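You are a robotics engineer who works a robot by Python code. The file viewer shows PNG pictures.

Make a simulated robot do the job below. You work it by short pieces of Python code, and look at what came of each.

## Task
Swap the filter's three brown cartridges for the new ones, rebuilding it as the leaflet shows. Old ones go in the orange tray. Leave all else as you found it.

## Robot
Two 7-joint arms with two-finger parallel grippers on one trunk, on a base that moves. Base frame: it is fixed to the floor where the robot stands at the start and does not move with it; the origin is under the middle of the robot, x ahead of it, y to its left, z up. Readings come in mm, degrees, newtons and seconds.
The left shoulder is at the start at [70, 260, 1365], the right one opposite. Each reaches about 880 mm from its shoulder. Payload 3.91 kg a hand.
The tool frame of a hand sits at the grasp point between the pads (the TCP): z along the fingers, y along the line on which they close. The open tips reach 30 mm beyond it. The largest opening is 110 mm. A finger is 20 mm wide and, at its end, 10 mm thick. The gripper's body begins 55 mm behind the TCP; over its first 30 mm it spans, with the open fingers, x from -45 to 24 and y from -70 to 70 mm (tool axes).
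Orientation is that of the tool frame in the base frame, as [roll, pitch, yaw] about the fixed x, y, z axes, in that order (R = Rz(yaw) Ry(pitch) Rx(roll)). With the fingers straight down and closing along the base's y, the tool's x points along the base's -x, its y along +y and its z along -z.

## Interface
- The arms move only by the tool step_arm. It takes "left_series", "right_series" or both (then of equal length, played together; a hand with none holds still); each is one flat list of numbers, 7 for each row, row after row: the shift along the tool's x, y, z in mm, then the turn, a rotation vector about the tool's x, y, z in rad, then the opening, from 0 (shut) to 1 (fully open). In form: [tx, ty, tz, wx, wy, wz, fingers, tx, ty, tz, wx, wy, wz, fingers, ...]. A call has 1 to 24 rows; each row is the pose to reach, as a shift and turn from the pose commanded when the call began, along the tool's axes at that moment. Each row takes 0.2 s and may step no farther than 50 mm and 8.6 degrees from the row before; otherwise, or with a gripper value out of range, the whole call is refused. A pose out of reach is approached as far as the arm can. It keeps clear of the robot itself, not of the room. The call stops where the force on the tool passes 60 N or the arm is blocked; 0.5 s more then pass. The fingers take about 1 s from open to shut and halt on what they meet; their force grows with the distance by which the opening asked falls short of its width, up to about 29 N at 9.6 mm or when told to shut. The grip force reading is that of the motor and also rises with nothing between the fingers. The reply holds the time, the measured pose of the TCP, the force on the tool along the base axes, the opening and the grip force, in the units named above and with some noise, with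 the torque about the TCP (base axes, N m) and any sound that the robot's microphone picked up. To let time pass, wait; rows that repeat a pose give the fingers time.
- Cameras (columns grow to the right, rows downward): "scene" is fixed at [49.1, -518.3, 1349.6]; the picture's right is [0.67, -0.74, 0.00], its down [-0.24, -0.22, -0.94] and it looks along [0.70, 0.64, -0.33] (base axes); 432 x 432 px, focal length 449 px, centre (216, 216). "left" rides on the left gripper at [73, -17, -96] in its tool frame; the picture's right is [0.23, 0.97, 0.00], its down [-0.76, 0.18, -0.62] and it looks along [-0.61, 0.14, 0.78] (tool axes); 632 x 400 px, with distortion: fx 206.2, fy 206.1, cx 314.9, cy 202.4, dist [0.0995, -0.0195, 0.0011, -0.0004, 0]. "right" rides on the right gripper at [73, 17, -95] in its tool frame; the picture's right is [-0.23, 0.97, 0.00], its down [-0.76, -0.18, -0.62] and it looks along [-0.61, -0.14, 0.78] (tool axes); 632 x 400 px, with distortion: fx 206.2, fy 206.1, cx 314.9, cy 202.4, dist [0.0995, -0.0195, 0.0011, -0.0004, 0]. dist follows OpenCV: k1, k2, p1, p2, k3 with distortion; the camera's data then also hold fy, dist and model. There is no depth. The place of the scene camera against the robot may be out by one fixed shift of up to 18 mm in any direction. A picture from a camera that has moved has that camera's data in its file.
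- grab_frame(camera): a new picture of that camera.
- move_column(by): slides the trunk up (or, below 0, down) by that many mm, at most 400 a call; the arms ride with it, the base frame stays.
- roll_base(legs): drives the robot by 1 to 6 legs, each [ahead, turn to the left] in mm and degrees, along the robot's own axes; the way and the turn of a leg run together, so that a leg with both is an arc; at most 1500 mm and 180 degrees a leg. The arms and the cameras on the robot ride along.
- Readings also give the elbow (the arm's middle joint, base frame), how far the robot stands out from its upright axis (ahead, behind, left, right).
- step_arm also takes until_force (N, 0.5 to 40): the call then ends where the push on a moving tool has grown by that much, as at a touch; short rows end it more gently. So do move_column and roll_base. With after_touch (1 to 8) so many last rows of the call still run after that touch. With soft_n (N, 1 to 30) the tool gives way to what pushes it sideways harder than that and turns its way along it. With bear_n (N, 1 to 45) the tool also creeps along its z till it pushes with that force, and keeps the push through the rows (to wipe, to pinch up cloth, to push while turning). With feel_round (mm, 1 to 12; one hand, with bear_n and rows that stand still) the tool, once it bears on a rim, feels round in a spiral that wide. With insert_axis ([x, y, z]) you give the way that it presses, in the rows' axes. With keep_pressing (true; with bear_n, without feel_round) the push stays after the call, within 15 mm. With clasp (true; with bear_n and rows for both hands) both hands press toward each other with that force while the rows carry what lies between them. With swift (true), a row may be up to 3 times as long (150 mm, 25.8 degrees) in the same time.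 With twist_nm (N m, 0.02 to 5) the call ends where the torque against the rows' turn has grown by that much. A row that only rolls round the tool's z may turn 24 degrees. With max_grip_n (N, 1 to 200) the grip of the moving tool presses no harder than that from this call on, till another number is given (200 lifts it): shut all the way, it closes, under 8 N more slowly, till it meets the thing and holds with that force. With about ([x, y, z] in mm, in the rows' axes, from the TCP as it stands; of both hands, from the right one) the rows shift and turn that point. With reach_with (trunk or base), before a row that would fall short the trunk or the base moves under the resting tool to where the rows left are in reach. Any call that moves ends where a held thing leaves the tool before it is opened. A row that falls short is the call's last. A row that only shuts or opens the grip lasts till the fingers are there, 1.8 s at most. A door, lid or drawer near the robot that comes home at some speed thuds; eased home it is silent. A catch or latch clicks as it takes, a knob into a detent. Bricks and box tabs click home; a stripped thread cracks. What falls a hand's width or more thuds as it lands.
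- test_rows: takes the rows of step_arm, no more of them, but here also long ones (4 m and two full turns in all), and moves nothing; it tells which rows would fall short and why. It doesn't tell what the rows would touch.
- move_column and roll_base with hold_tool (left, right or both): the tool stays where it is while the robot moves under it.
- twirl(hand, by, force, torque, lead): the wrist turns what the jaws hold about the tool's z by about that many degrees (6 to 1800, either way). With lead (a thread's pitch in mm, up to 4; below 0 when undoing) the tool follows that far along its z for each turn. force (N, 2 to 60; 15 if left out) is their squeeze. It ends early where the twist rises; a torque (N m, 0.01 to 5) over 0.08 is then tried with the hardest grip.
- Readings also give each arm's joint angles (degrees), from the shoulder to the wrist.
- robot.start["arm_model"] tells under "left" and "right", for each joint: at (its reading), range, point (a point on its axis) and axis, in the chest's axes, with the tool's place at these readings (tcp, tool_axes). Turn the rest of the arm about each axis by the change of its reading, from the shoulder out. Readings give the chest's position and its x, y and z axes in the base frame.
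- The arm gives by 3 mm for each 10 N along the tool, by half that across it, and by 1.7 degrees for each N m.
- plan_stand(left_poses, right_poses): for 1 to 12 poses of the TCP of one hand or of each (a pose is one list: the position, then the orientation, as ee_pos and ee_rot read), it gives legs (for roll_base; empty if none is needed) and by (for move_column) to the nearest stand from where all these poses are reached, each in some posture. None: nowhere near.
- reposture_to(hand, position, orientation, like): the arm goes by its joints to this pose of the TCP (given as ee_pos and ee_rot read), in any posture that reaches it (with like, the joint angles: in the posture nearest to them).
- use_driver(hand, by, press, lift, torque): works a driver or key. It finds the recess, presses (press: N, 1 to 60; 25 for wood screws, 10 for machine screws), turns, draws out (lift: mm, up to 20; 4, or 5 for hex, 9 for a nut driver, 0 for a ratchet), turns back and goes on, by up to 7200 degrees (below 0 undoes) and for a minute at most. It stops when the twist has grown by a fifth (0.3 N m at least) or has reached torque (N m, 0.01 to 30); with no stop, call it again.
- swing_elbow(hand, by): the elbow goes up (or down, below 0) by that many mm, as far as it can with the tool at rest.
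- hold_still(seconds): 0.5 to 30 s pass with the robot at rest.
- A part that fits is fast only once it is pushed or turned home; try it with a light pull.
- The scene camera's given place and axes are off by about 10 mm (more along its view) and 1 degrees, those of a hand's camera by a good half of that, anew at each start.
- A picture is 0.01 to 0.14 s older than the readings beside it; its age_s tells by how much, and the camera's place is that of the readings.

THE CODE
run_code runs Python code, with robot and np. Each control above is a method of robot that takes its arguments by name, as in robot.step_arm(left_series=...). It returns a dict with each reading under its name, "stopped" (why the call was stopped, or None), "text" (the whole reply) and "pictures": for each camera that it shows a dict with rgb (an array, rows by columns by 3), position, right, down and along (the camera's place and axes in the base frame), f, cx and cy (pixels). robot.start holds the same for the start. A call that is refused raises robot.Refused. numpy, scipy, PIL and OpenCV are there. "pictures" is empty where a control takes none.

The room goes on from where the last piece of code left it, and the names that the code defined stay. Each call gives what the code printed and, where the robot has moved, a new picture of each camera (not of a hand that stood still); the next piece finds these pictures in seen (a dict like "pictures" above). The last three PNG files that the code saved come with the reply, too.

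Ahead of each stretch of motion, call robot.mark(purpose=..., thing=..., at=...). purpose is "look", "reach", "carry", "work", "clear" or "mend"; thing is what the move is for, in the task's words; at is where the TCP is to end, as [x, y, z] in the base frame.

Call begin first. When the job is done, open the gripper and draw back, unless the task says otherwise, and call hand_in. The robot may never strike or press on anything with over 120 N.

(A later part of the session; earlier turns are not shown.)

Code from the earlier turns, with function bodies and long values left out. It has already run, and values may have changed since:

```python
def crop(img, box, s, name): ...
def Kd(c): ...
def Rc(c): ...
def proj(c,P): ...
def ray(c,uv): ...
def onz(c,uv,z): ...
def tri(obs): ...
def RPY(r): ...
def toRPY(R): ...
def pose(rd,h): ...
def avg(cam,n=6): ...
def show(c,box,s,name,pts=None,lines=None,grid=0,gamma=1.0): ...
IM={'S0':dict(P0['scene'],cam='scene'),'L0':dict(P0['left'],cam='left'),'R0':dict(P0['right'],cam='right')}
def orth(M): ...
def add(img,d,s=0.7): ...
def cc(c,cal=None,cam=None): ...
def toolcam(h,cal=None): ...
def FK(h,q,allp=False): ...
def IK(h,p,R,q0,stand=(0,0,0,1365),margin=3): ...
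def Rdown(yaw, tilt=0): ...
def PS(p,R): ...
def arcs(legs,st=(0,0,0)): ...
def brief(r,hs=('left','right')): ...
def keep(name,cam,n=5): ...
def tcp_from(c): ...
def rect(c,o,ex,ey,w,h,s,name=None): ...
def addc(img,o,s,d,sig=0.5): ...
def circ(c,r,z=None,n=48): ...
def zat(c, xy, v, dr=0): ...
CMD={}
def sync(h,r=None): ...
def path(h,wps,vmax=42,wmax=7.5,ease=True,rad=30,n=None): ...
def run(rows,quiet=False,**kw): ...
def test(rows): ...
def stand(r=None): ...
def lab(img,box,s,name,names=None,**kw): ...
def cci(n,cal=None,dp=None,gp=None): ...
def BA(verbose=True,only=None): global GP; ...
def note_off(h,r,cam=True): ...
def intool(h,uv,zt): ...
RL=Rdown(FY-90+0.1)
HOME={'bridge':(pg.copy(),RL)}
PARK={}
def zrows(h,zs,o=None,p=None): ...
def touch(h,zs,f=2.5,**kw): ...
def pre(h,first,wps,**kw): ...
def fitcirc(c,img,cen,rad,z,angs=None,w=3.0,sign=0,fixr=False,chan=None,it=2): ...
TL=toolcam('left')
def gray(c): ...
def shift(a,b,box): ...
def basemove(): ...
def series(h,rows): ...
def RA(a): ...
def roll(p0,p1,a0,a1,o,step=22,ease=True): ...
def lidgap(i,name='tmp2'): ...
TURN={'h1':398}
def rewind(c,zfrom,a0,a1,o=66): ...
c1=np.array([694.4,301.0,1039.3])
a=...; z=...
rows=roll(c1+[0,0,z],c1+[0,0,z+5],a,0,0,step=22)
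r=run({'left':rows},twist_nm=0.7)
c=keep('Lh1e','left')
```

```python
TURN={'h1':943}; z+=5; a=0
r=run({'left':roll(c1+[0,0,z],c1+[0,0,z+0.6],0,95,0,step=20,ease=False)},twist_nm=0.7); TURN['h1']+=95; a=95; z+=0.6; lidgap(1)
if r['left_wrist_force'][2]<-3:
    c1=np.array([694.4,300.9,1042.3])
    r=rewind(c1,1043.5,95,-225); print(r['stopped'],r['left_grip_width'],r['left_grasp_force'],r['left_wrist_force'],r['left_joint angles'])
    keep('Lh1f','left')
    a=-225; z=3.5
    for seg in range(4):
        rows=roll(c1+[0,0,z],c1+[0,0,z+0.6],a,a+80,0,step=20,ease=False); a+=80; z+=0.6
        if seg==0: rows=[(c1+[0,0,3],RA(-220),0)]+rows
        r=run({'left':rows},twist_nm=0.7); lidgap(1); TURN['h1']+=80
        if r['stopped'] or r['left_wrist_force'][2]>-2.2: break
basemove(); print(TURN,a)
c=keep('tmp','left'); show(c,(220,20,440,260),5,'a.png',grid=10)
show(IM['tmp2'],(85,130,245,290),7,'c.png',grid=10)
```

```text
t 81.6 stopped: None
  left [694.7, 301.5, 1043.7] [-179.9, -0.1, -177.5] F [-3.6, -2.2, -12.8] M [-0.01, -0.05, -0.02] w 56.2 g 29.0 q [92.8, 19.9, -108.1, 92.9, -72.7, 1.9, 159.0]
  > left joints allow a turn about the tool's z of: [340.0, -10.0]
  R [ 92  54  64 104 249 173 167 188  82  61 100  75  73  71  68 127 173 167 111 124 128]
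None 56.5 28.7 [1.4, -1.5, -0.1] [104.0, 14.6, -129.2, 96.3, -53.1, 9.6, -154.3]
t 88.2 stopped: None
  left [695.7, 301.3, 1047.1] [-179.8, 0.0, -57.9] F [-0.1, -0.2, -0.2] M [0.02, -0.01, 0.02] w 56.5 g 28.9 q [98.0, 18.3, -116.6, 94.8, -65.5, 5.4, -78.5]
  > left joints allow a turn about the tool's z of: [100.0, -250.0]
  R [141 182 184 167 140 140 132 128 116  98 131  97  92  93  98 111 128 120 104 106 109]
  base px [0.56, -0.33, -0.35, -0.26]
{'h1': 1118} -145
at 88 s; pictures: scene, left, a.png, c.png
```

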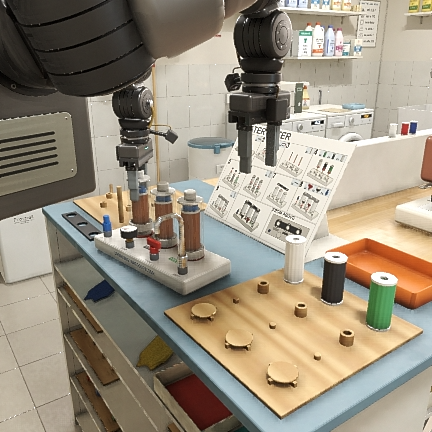

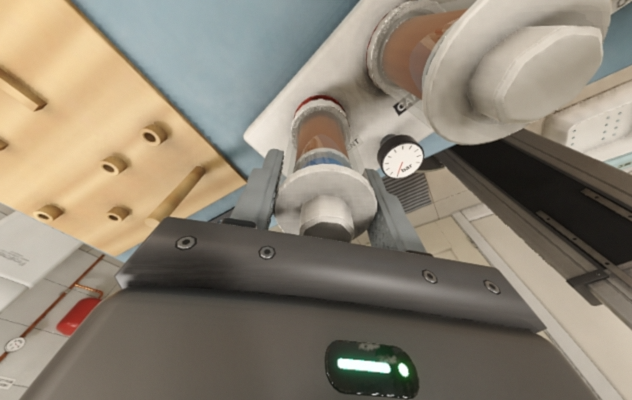

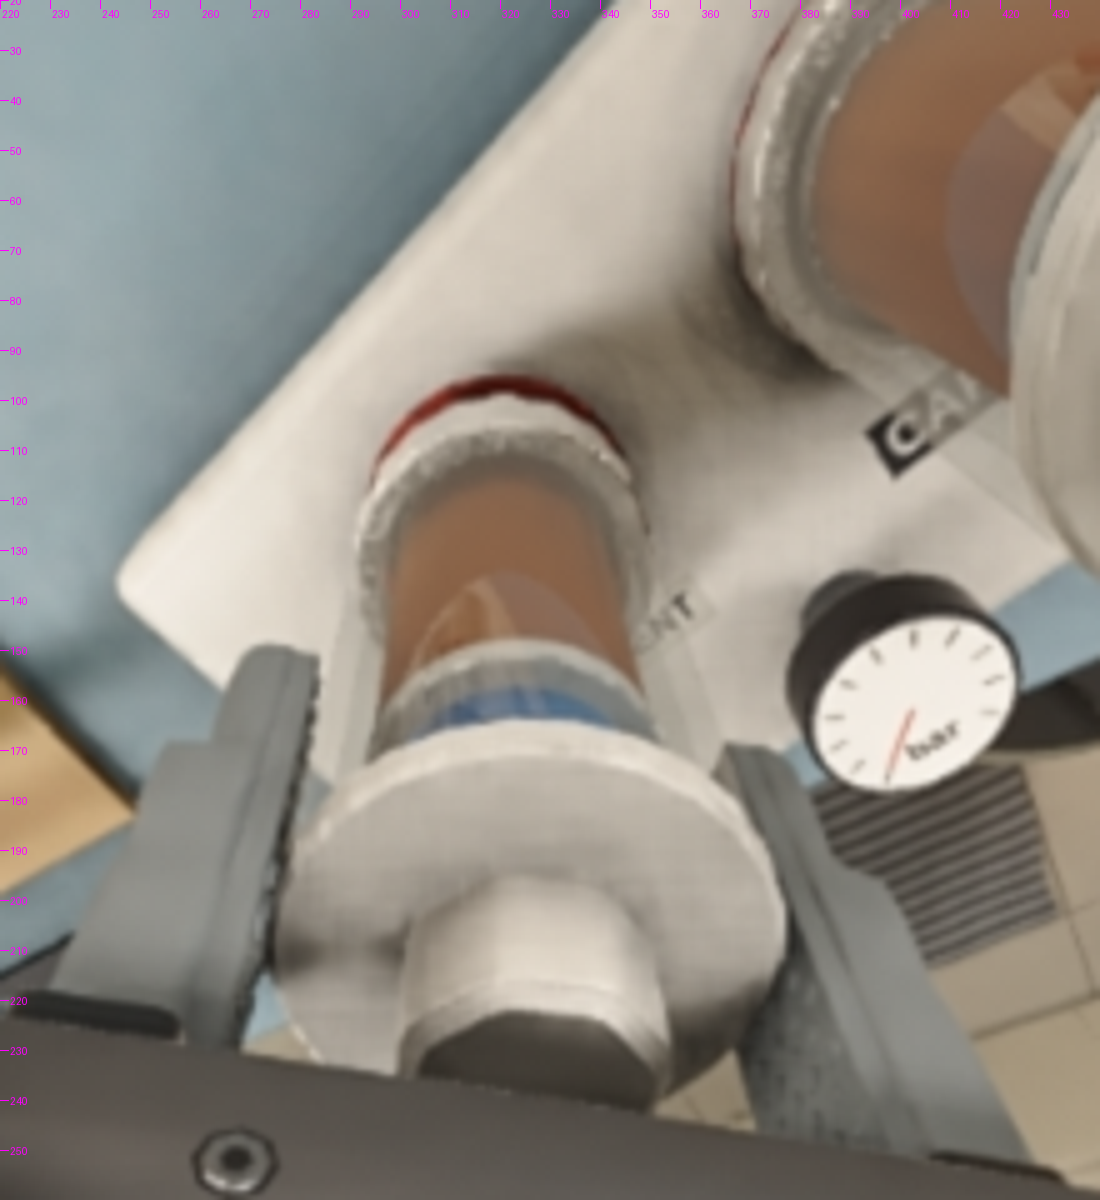

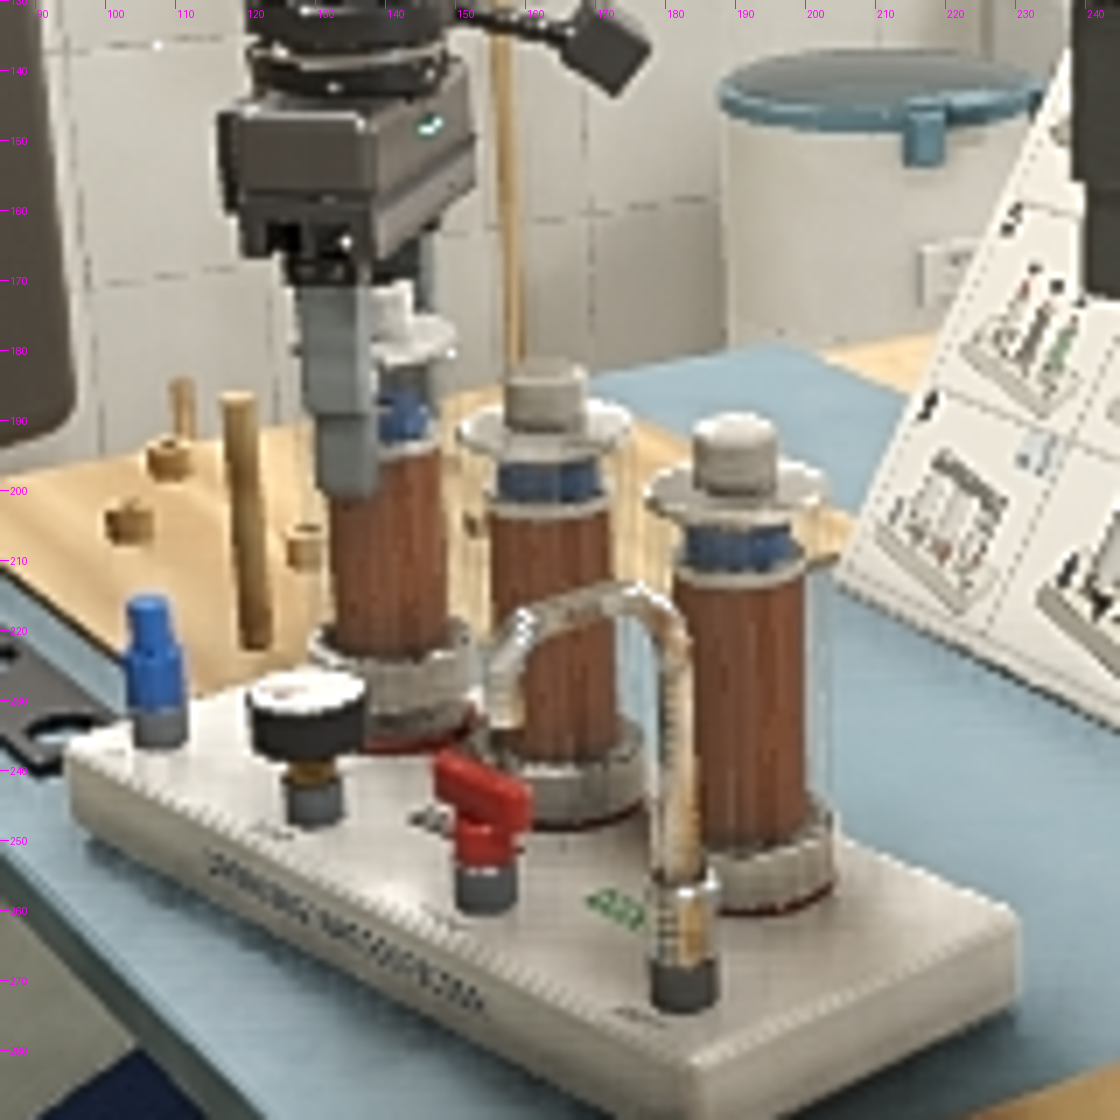

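```python
robot.mark(purpose='carry',thing='housing of the sediment cartridge',at=[820,360,995])
p0=CMD['left'][0].copy()
r=run({'left':[(p0+[0,0,3],RA(-135),0),(p0+[0,0,7],RA(-120),0)]},quiet=True); print(r['left_ee_pos'],r['left_wrist_force'])
assert r['left_wrist_force'][2]>-5
HOME['h1']=(np.array([694.4,300.9,1042.3]),RL)
top=np.array([p0[0],p0[1],1172.])
rows=roll(CMD['left'][0],top,-120,0,0,step=22)
r=run({'left':rows}); note_off('left',r)
c=keep('Lh1g','left'); show(c,(220,0,440,240),5,'a.png',grid=10)
show(keep('tmp2','scene'),(85,110,245,270),7,'c.png',grid=10)
```

```text
Traceback (most recent call last):
  File "code44", line 4, in <module>
    r=run({'left':[(p0+[0,0,3],RA(-135),0),(p0+[0,0,7],RA(-120),0)]},quiet=True); print(r['left_ee_pos'],r['left_wrist_force'])
  File "code13", line 41, in run
    r=robot.step_arm(**{h+'_series':series(h,v[i:i+24]) for h,v in rows.items()},**kw); LAST[0]=r
Refused: row 1 steps farther than a row can; nothing moved
at 88 s; pictures: scene
```

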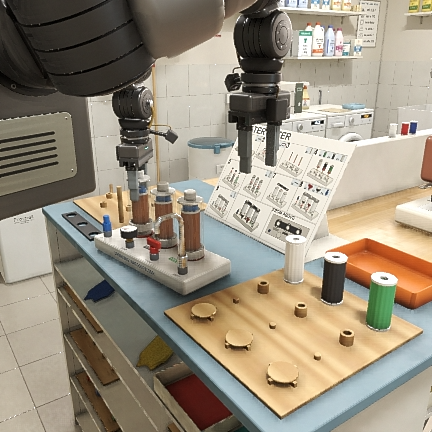

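```python
p0=CMD['left'][0].copy()
r=run({'left':[(p0+[0,0,3],RA(-145),0),(p0+[0,0,8],RA(-145),0)]},quiet=True); print(r['left_ee_pos'],r['left_wrist_force'])
assert r['left_wrist_force'][2]>-5
HOME['h1']=(np.array([694.4,300.9,1042.3]),RL)
PK={1:np.array([822,362,995.]),2:np.array([817,272,995.]),3:np.array([812,182,995.])}
top=np.array([p0[0],p0[1],1172.])
rows=path('left',[(top,RA(-160))],vmax=32)
r=run({'left':rows}); note_off('left',r)
c=keep('Lh1g','left'); show(c,(220,0,440,240),5,'a.png',grid=10)
show(keep('tmp2','scene'),(85,110,245,270),7,'c.png',grid=10)
test({'left':path('left',[(PK[1]+[0,0,177],RA(-180)),(PK[1],RA(-180))])})
```

```text
[693.8, 300.2, 1054.5] [0.2, 0.2, -1.2]
t 90.8 stopped: None
  left [692.6, 301.2, 1172.7] [179.8, 0.0, -72.8] F [-0.2, 0.2, -1.2] M [0.02, 0.0, 0.04] w 56.5 g 29.1 q [112.6, 19.6, -113.4, 99.2, -71.2, 18.7, -90.9]
  > left joints allow a turn about the tool's z of: [90.0, -260.0]
  off left [[-1.8, 0.3, 0.7, -0.06, 0.19, 0.07], [-2.03, 2.57, 0.35, -0.22, 0.15, 0.04]]
every row is in reach
at 91 s; pictures: scene, left, a.png, c.png
```

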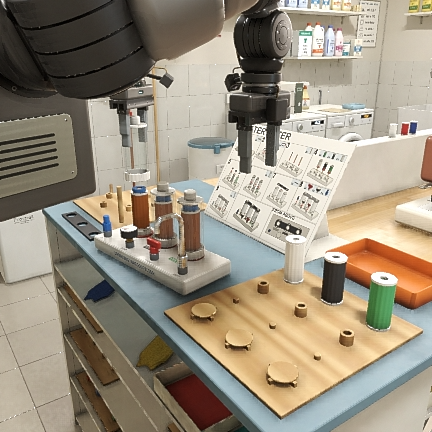

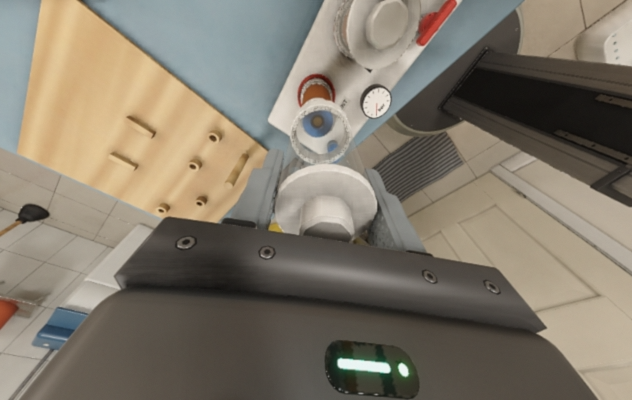

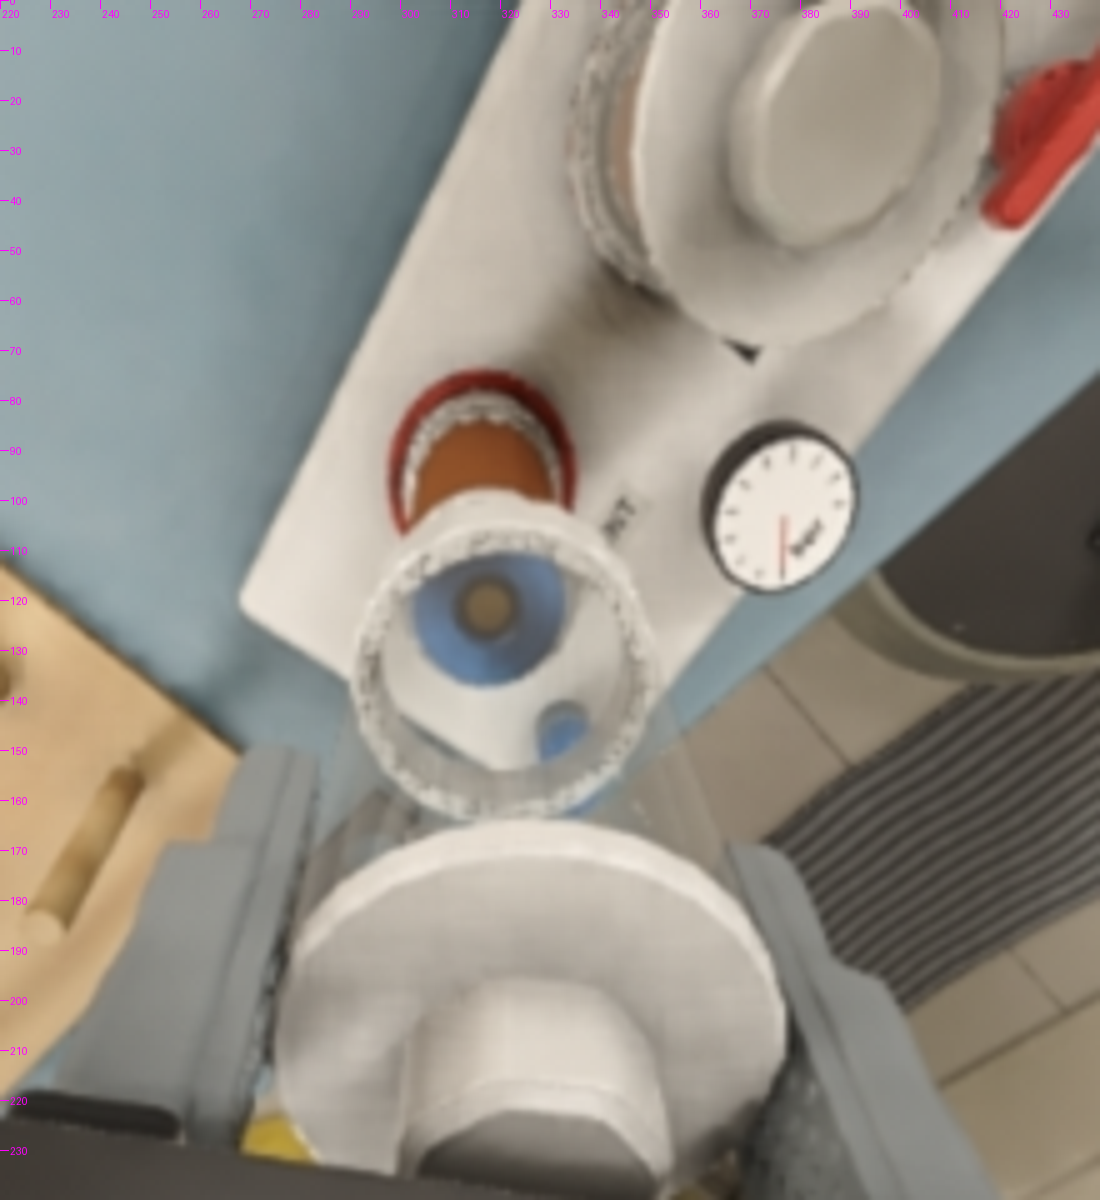

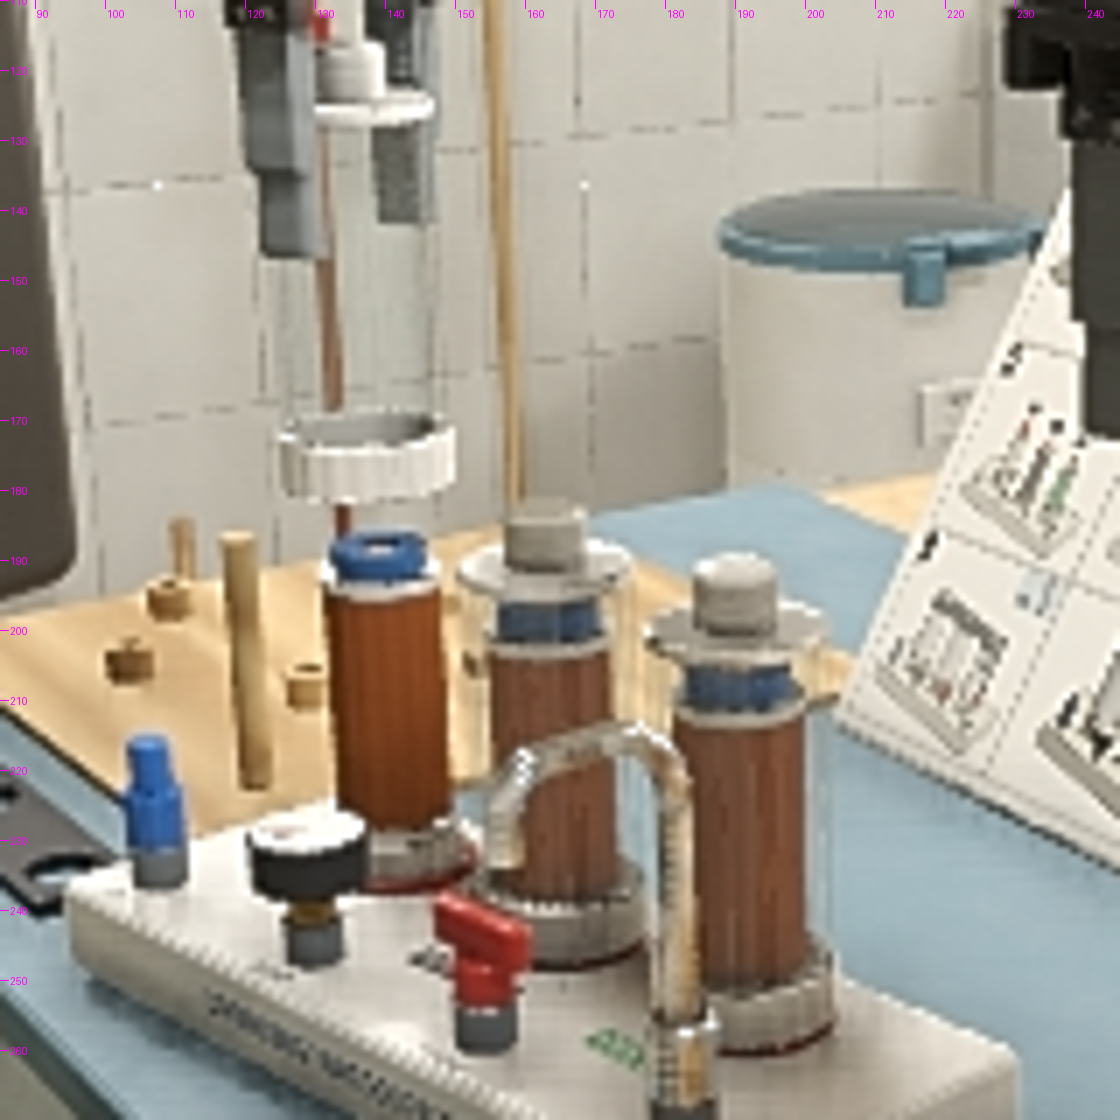

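```python
rows=path('left',[(PK[1]+[-25,-12,177],RA(-177)),(PK[1]+[0,0,120],RA(-180)),(PK[1]+[0,0,10],RA(-180))],rad=40)
print(np.array([x[0] for x in rows]))
r=run({'left':rows}); note_off('left',r)
r=touch('left',PK[1][2]+np.array([6,3.5,2,0.5,-1,-2.5,-4,-5.5,-7]),f=3)
c=keep('Lp1','left'); show(c,(220,0,440,240),5,'a.png',grid=10)
```

```text
[[ 712.5  309.6 1172. ]
 [ 745.5  325.4 1172. ]
 [ 778.3  341.1 1170. ]
 [ 805.2  353.9 1151.5]
 [ 817.7  359.9 1117.9]
 [ 821.9  362.  1081.7]
 [ 822.   362.  1045.2]
 [ 822.   362.  1017.8]
 [ 822.   362.  1005. ]]
t 93.1 stopped: None
  left [821.9, 363.1, 1006.7] [180.0, 0.2, -92.8] F [0.3, 0.0, -0.7] M [0.02, -0.01, 0.04] w 56.5 g 29.2 q [92.4, 6.0, -133.3, 49.2, -56.2, 28.5, -138.1]
  > left joints allow a turn about the tool's z of: [40.0, -350.0]
  off left [[-0.1, 1.1, 1.7, 0.2, -0.01, 0.07], [-0.13, 2.31, 0.16, 0.1, 0.11, 0.09]]
t 95.5 stopped: stopped in row 9 (left hand): the force on the tool changed by as much as was asked; the commanded pose now lies on the row's line, as far along as the tool got
  left [823.3, 362.2, 992.9] [179.9, 0.2, -92.7] F [0.4, 1.2, -0.9] M [0.01, -0.02, 0.01] w 56.5 g 28.7 q [90.9, 5.3, -134.0, 47.4, -55.3, 28.7, -138.3]
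  > left joints allow a turn about the tool's z of: [40.0, -360.0]
  > stopped in row 9 (left hand): the force on the tool changed by as much as was asked; the commanded pose now lies on the row's line, as far along as the tool got
  touch z 992.8
at 95 s; pictures: scene, left, a.png
```

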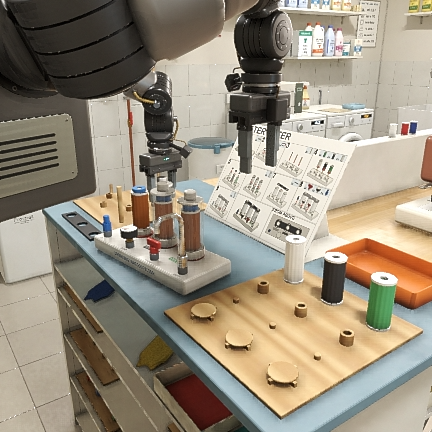

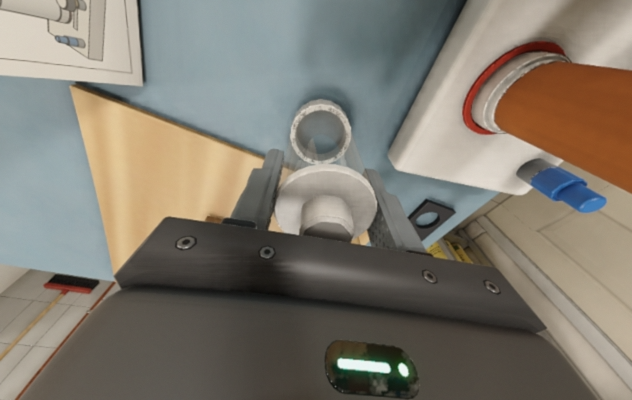

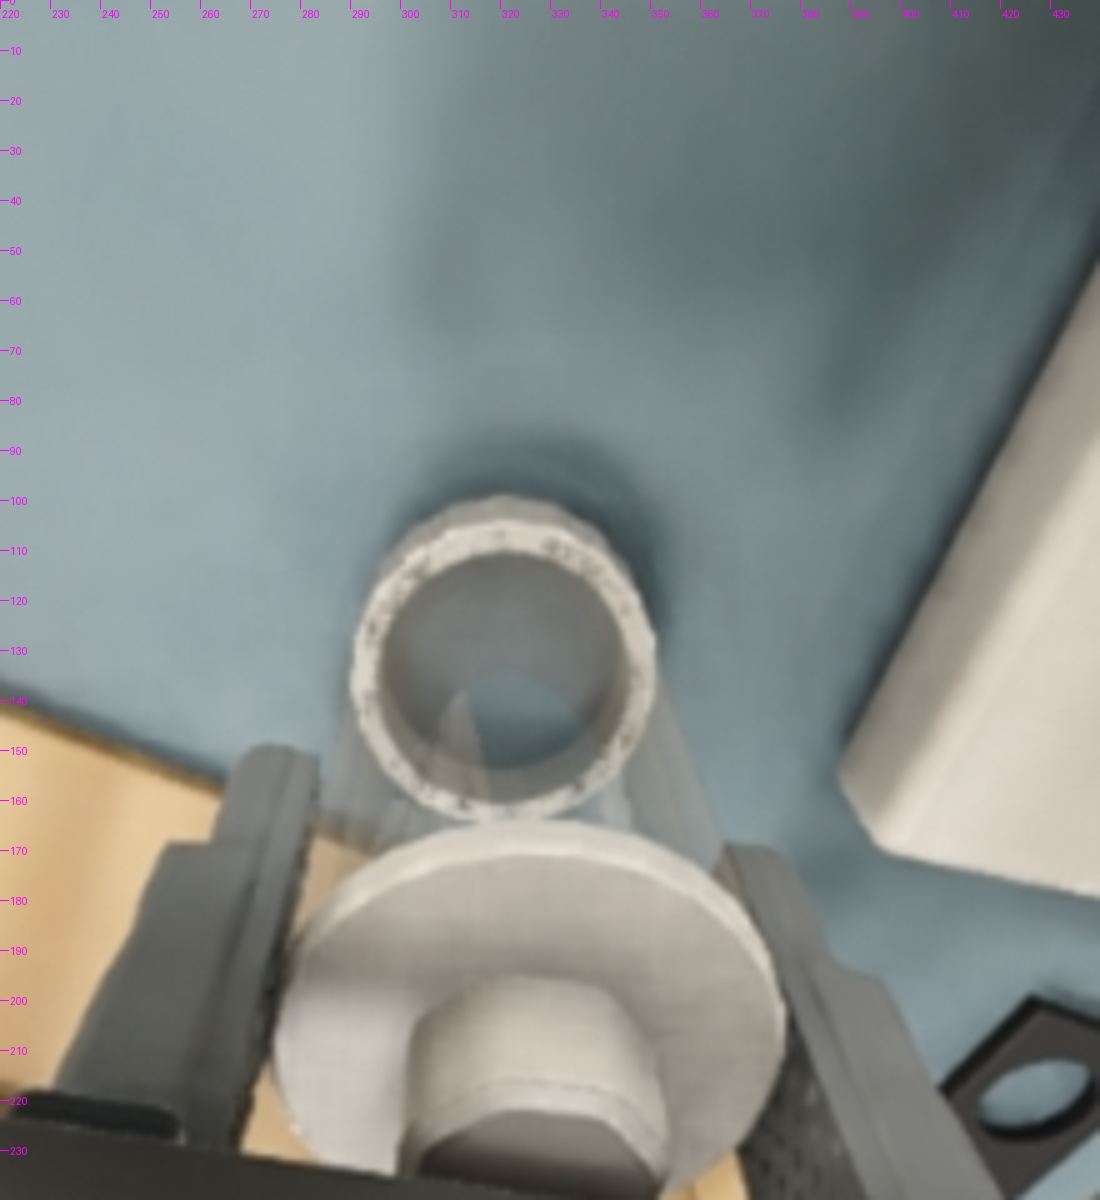

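```python
PARK['h1']=(CMD['left'][0].copy(),RA(-180))
robot.mark(purpose='clear',thing='housing of the sediment cartridge',at=[822,362,1070])
p=CMD['left'][0].copy()
r=run({'left':[(p,RA(-180),72/110)]},quiet=True)
robot.mark(purpose='reach',thing='housing of the carbon cartridge',at=[688.6,209.6,1104])
c2=np.array([688.6,209.6,1035.5])
rows=path('left',[(p+[0,0,75],RA(-182),72),((790,325,1120),RA(-195),72),((688.6,209.6,1120),RA(-230),70),((688.6,209.6,1102),RA(-235),68)],rad=35)
test({'left':rows})
r=run({'left':rows}); note_off('left',r)
c=keep('tmp','left'); print(fitcirc(TL,c['rgb'],(0,0),28.3,51.5)); show(c,(220,60,440,240),5,'a.png',grid=10)
```

```text
every row is in reach
t 99.1 stopped: None
  left [688.6, 209.4, 1101.1] [-179.7, -0.1, -147.8] F [-0.7, -0.1, 0.5] M [0.03, -0.01, 0.01] w 67.8 g 0.0 q [108.2, 5.5, -120.9, 95.8, -59.2, 15.2, -154.6]
  > left joints allow a turn about the tool's z of: [20.0, -330.0]
  off left [[0.0, -0.2, -0.9, -0.31, -0.08, 0.07], [-1.15, 1.37, -0.76, -0.22, 0.07, 0.02]]
(array([-0.2, -1.2]), np.float64(28.70398206273708), np.float64(0.3385254563141338), 60)
at 99 s; pictures: scene, left, a.png
```

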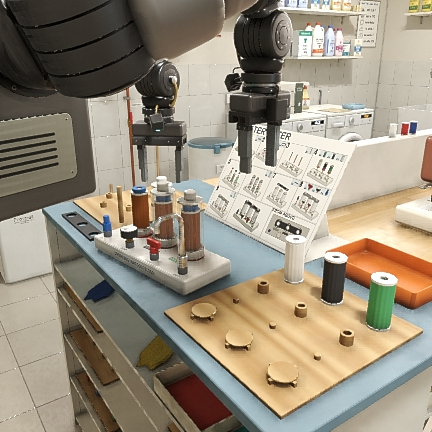

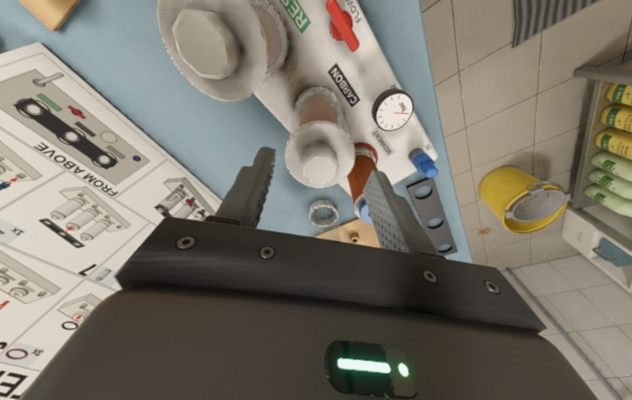

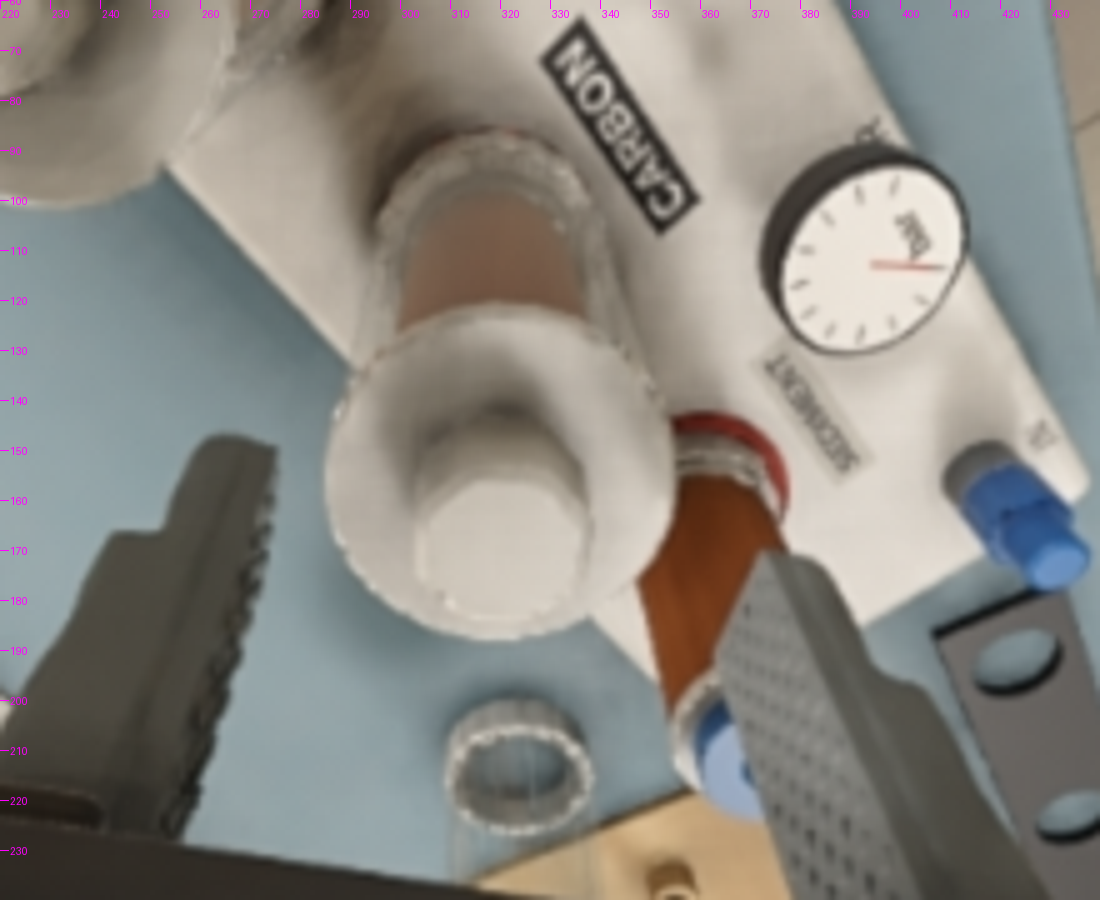

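```python
c2=np.array([689.5,209.2,1035.5]); A0,A1=-235,80
r=run({'left':path('left',[(c2,RA(A0),66)],vmax=30)+[(c2,RA(A0),0)]})
keep('Lh2','left'); keep('Sh2','scene'); print(fitcirc(TL,IM['Lh2']['rgb'],(0,0),28.2,-15.5,angs=np.r_[-100:-55:5,55:100:5],w=2))
robot.mark(purpose='work',thing='housing of the carbon cartridge (unscrew)',at=[689.5,209.2,1043])
for da in (0.8,2.5,6):
    r=run({'left':[(c2,RA(A0+da),0)]},quiet=True); print(da,r['left_ee_rot'],r['left_moment'],r['left_wrist_force'])
def stroke(c,a0,a1,dz0,pitch=2.5,tw=0.8):
    rows=roll(c+[0,0,dz0],c+[0,0,dz0+(a1-a0)/360*pitch],a0,a1,0,step=23)
    r=run({'left':rows},quiet=True,twist_nm=tw); print('stroke',a0,a1,r['stopped'],r['left_ee_pos'],r['left_ee_rot'][2],'F',r['left_wrist_force'],'M',r['left_moment'],'j7',r['left_joint angles'][6]); return r
r=stroke(c2,A0+6,A1,0.6); lidgap(2); basemove()
```

```text
t 101.3 stopped: None
  left [688.5, 209.0, 1034.8] [-179.8, -0.2, -147.8] F [0.2, -0.3, 1.6] M [-0.16, -0.12, 0.0] w 56.2 g 28.8 q [100.8, 3.9, -124.1, 91.9, -56.2, 9.8, -156.5]
  > left joints allow a turn about the tool's z of: [20.0, -340.0]
(array([ 0.7, -1.4]), np.float64(28.662861743775935), np.float64(0.18725024440935556), 18)
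0.8 [-179.8, -0.1, -147.7] [-0.11, 0.05, -0.19] [1.6, -2.2, 1.6]
2.5 [-179.8, -0.1, -145.8] [-0.37, -0.58, -0.23] [-0.9, 0.0, 0.4]
6 [-179.9, 0.0, -141.9] [-0.06, -0.12, -0.08] [0.6, 0.2, 0.0]
stroke -229 80 None [689.2, 209.3, 1037.8] 167.0 F [-1.7, 1.5, -1.4] M [0.0, 0.03, -0.03] j7 153.2
  R [ 63  68  56  40  56 115 107  92  84  61 107  80  61  61  58  70 101 105  85  83  87]
  base px [0.61, -0.43, 0.12, -0.51]
at 106 s; pictures: scene, left
```

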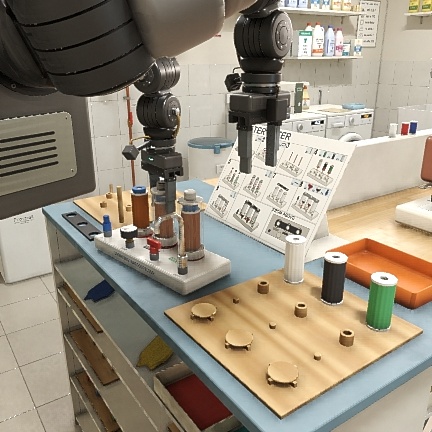

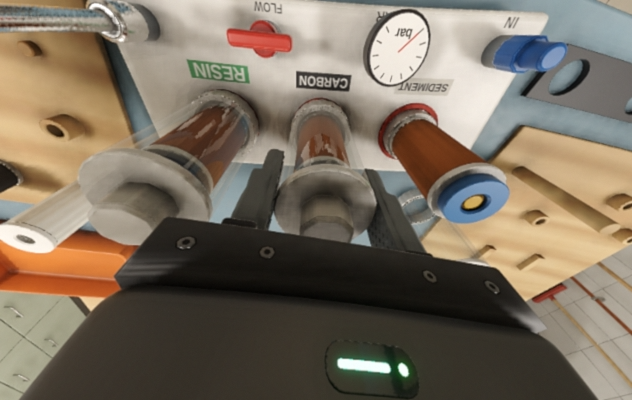

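```python
def rew(c,zfrom,a0,a1,o=66):
    r=rewind(c,zfrom,a0,a1,o); print('rewind',r['stopped'],r['left_grip_width'],r['left_grasp_force'],'F',r['left_wrist_force'],'j7',r['left_joint angles'][6]); 
    assert not r['stopped'] and r['left_grasp_force']>20
    return r
c=c2+[-0.1,0.1,0]
for k in (1,2):
    c=c+[0,0,2.19]; rew(c,c[2]+0.3,A1,A0); r=stroke(c,A0,A1,0.6); assert not r['stopped']
c=c+[0,0,2.19]; rew(c,c[2]+0.3,A1,A0); keep('Lh2f','left')
r=stroke(c,A0,A0+165,1.5)
p0=CMD['left'][0].copy(); Re=CMD['left'][1]
r=run({'left':[(p0+[0,0,2.5],Re,0),(p0+[0,0,5],Re,0)]}); HOME['h2']=(c.copy(),RL); basemove()
show(keep('tmp2','scene'),(85,130,245,290),7,'c.png',grid=10)
```

```text
rewind None 56.0 28.6 F [-0.2, 0.5, 0.3] j7 -154.0
stroke -235 80 None [689.3, 209.1, 1040.4] 167.2 F [-1.3, 0.0, 0.0] M [-0.04, 0.01, 0.01] j7 152.5
rewind None 56.3 28.8 F [-1.2, -0.1, 0.1] j7 -153.6
stroke -235 80 None [689.9, 209.0, 1041.8] 167.1 F [-0.9, -1.8, -5.7] M [-0.09, 0.0, 0.01] j7 152.8
rewind None 56.0 28.9 F [0.5, 0.3, 0.1] j7 -153.1
stroke -235 -70 None [691.0, 208.2, 1044.7] 17.4 F [0.1, 0.6, -0.7] M [0.05, -0.01, 0.03] j7 3.8
t 133.7 stopped: None
  left [689.0, 209.1, 1050.1] [-179.9, 0.2, 17.1] F [0.2, 0.5, -0.9] M [0.01, 0.01, -0.02] w 56.0 g 29.2 q [95.4, 7.3, -111.0, 90.5, -69.7, 5.4, 3.8]
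  > left joints allow a turn about the tool's z of: [190.0, -170.0]
  base px [0.56, -0.33, -0.11, -0.36]
at 134 s; pictures: scene, left, c.png
```

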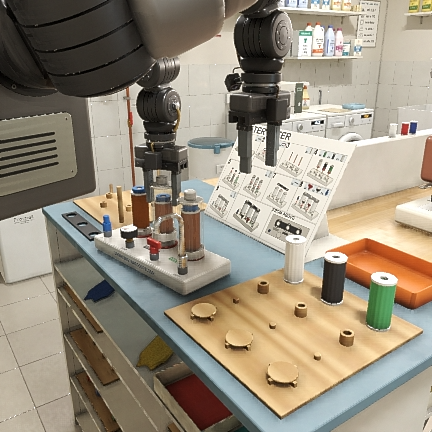

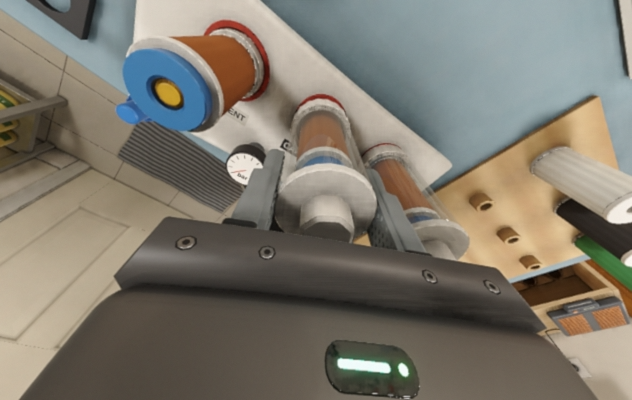

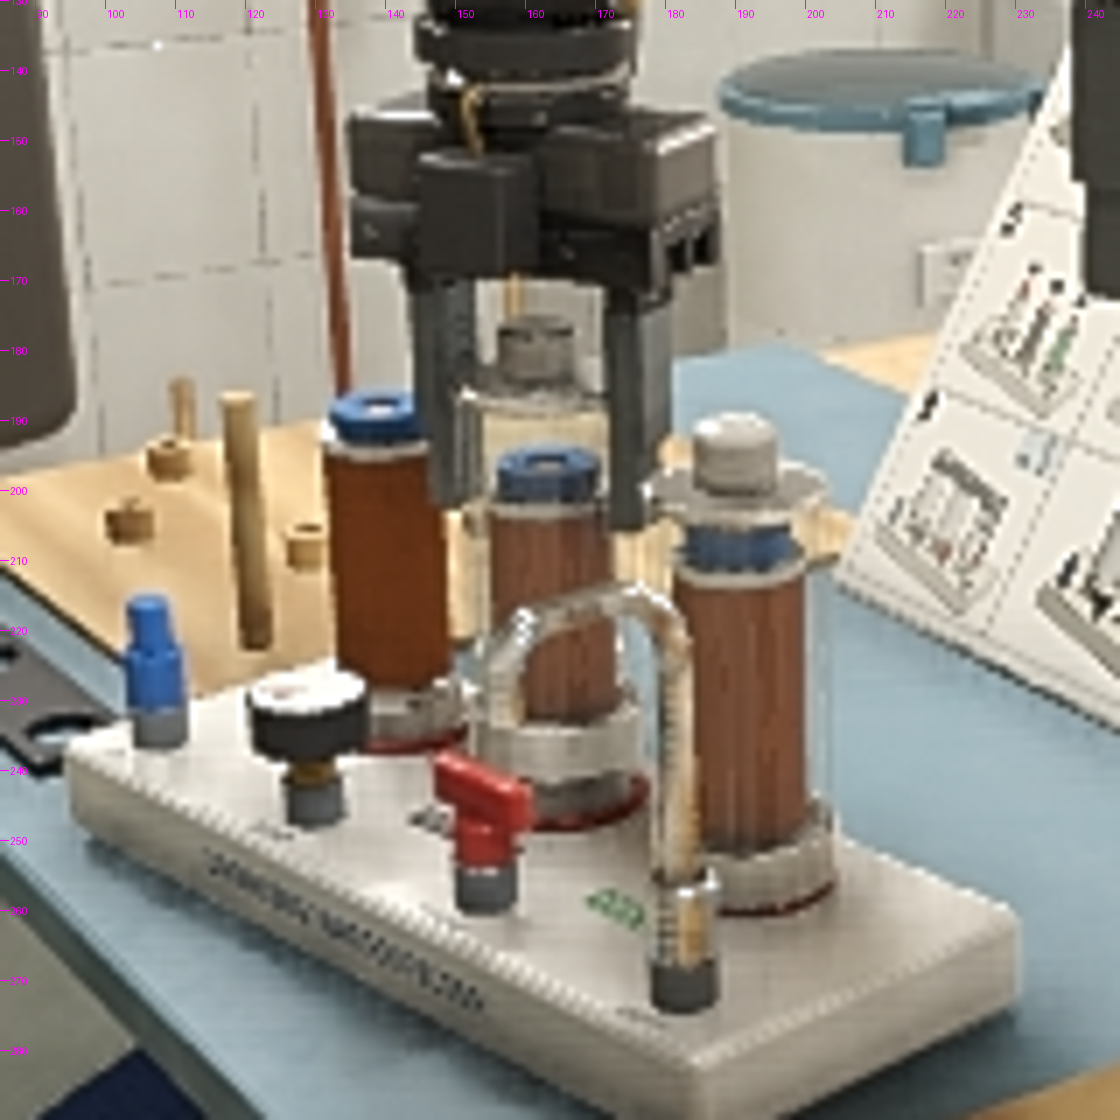

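```python
def park_housing(i):
    robot.mark(purpose='carry',thing='housing %d of the filter'%i,at=[float(x) for x in PK[i]])
    p0=CMD['left'][0].copy(); top=np.array([p0[0],p0[1],1166.]); A=AE
    rows=path('left',[(p0+[0,0,10],RA(A)),(top,RA(A+(-180-A)*.3)),(top+[8,3,14],RA(A+(-180-A)*.36)),(PK[i]+[-20,-10,183],RA(A+(-180-A)*.66)),(PK[i]+[0,0,125],RA(A+(-180-A)*.8)),(PK[i]+[0,0,5],RA(-180))],rad=25,wmax=8.3,vmax=40)
    print(np.array([x[0] for x in rows])); return rows
AE=A0+165
rows=park_housing(2); test({'left':rows})
r=run({'left':rows}); note_off('left',r)
r=touch('left',993+np.array([3.5,2,0.5,-1,-2.5,-4,-5.5,-7]),f=3)
PARK['h2']=(CMD['left'][0].copy(),RA(-180)); keep('Lp2','left');
```

```text
[[ 689.4  209.3 1067.2]
 [ 689.4  209.3 1089.2]
 [ 689.4  209.3 1114.7]
 [ 689.4  209.3 1140.2]
 [ 690.4  209.7 1161.3]
 [ 704.3  215.8 1178.6]
 [ 725.   226.1 1179.4]
 [ 748.8  238.  1179. ]
 [ 772.7  249.9 1178.5]
 [ 793.2  260.1 1172.5]
 [ 807.1  267.1 1148.7]
 [ 815.2  271.1 1118.1]
 [ 817.   272.  1080.1]
 [ 817.   272.  1042. ]
 [ 817.   272.  1013.4]
 [ 817.   272.  1000. ]]
every row is in reach
t 137.5 stopped: None
  left [818.2, 272.4, 998.5] [179.9, 0.0, -93.0] F [-0.5, 0.6, -0.8] M [0.0, -0.04, 0.0] w 56.0 g 28.4 q [90.1, -2.6, -129.0, 45.9, -59.9, 26.0, -133.8]
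  > left joints allow a turn about the tool's z of: [50.0, -350.0]
  off left [[1.2, 0.4, -1.5, 0.01, 0.1, -0.13], [0.37, 2.21, -0.74, 0.12, 0.04, -0.2]]
t 139.2 stopped: stopped in row 6 (left hand): the force on the tool changed by as much as was asked; the commanded pose now lies on the row's line, as far along as the tool got
  left [817.9, 272.3, 992.4] [179.8, 0.0, -92.9] F [0.5, 0.4, -1.1] M [-0.01, 0.0, 0.01] w 56.0 g 29.2 q [89.4, -2.9, -129.3, 45.2, -59.5, 26.1, -133.8]
  > left joints allow a turn about the tool's z of: [50.0, -350.0]
  > stopped in row 6 (left hand): the force on the tool changed by as much as was asked; the commanded pose now lies on the row's line, as far along as the tool got
  touch z 992.4
at 139 s; pictures: scene, left
```

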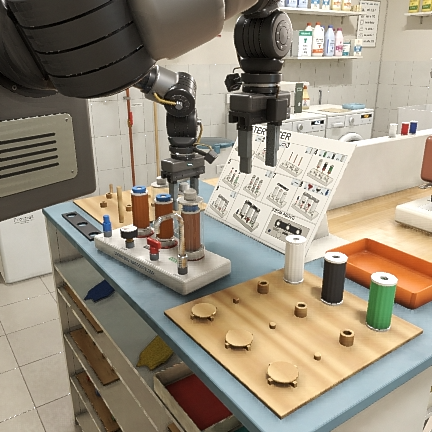

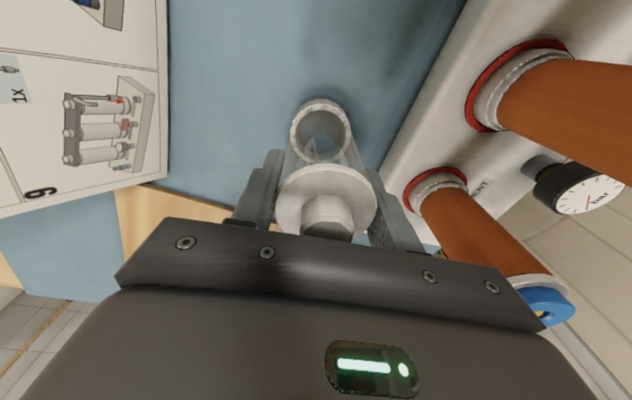

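```python
robot.mark(purpose='clear',thing='housing of the carbon cartridge',at=[817,272,1070])
p=CMD['left'][0].copy()
r=run({'left':[(p,RA(-180),72/110)]},quiet=True)
c3=np.array([683.7,117.3,1035.5]); A0,A1=-238,77
robot.mark(purpose='reach',thing='housing of the resin cartridge',at=[683.7,117.3,1102])
rows=path('left',[(p+[0,0,75],RA(-182),72),((785,235,1120),RA(-195),72),(c3+[0,0,85],RA(A0+5),70),(c3+[0,0,66.5],RA(A0),68)],rad=35)
rr=path('right',[((690,-130,1170),None,60)],n=6)
r=run({'left':rows,'right':rr}); note_off('left',r); note_off('right',r)
c=keep('tmp','left'); cf=fitcirc(TL,c['rgb'],(0,0),28.3,51.5); print(cf); show(c,(220,60,440,240),5,'a.png',grid=10)
keep('R4','right'); lab('R4',(200,0,632,240),3.5,'b.png')
```

```text
t 142.8 stopped: None
  left [684.6, 116.3, 1103.6] [180.0, -0.4, -150.9] F [-0.7, 0.8, -0.7] M [0.0, 0.01, 0.0] w 72.3 g 0.2 q [107.9, -7.2, -119.2, 87.3, -59.1, 19.2, -152.0]
  right [690.3, -127.6, 1169.7] [-180.0, -0.3, 87.1] F [0.4, 0.0, 0.5] M [-0.02, -0.03, 0.0] w 60.1 g 0.1 q [117.3, 36.4, -118.8, 115.3, -69.8, 14.7, -94.6]
  > left joints allow a turn about the tool's z of: [30.0, -330.0]
  > right joints allow a turn about the tool's z of: [260.0, -80.0]
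  off left [[0.9, -1.0, 1.6, -0.19, 0.35, -0.03], [-0.79, 1.02, 0.8, -0.09, 0.22, -0.11]]
  off right [[0.3, 2.4, -0.3, 0.3, -0.02, 0.07], [0.57, 2.43, 1.09, 0.25, 0.02, -0.11]]
(array([ 1. , -0.6]), np.float64(28.315292020661705), np.float64(0.2649475401157009), 60)
at 143 s; pictures: scene, right, left, a.png, b.png
```

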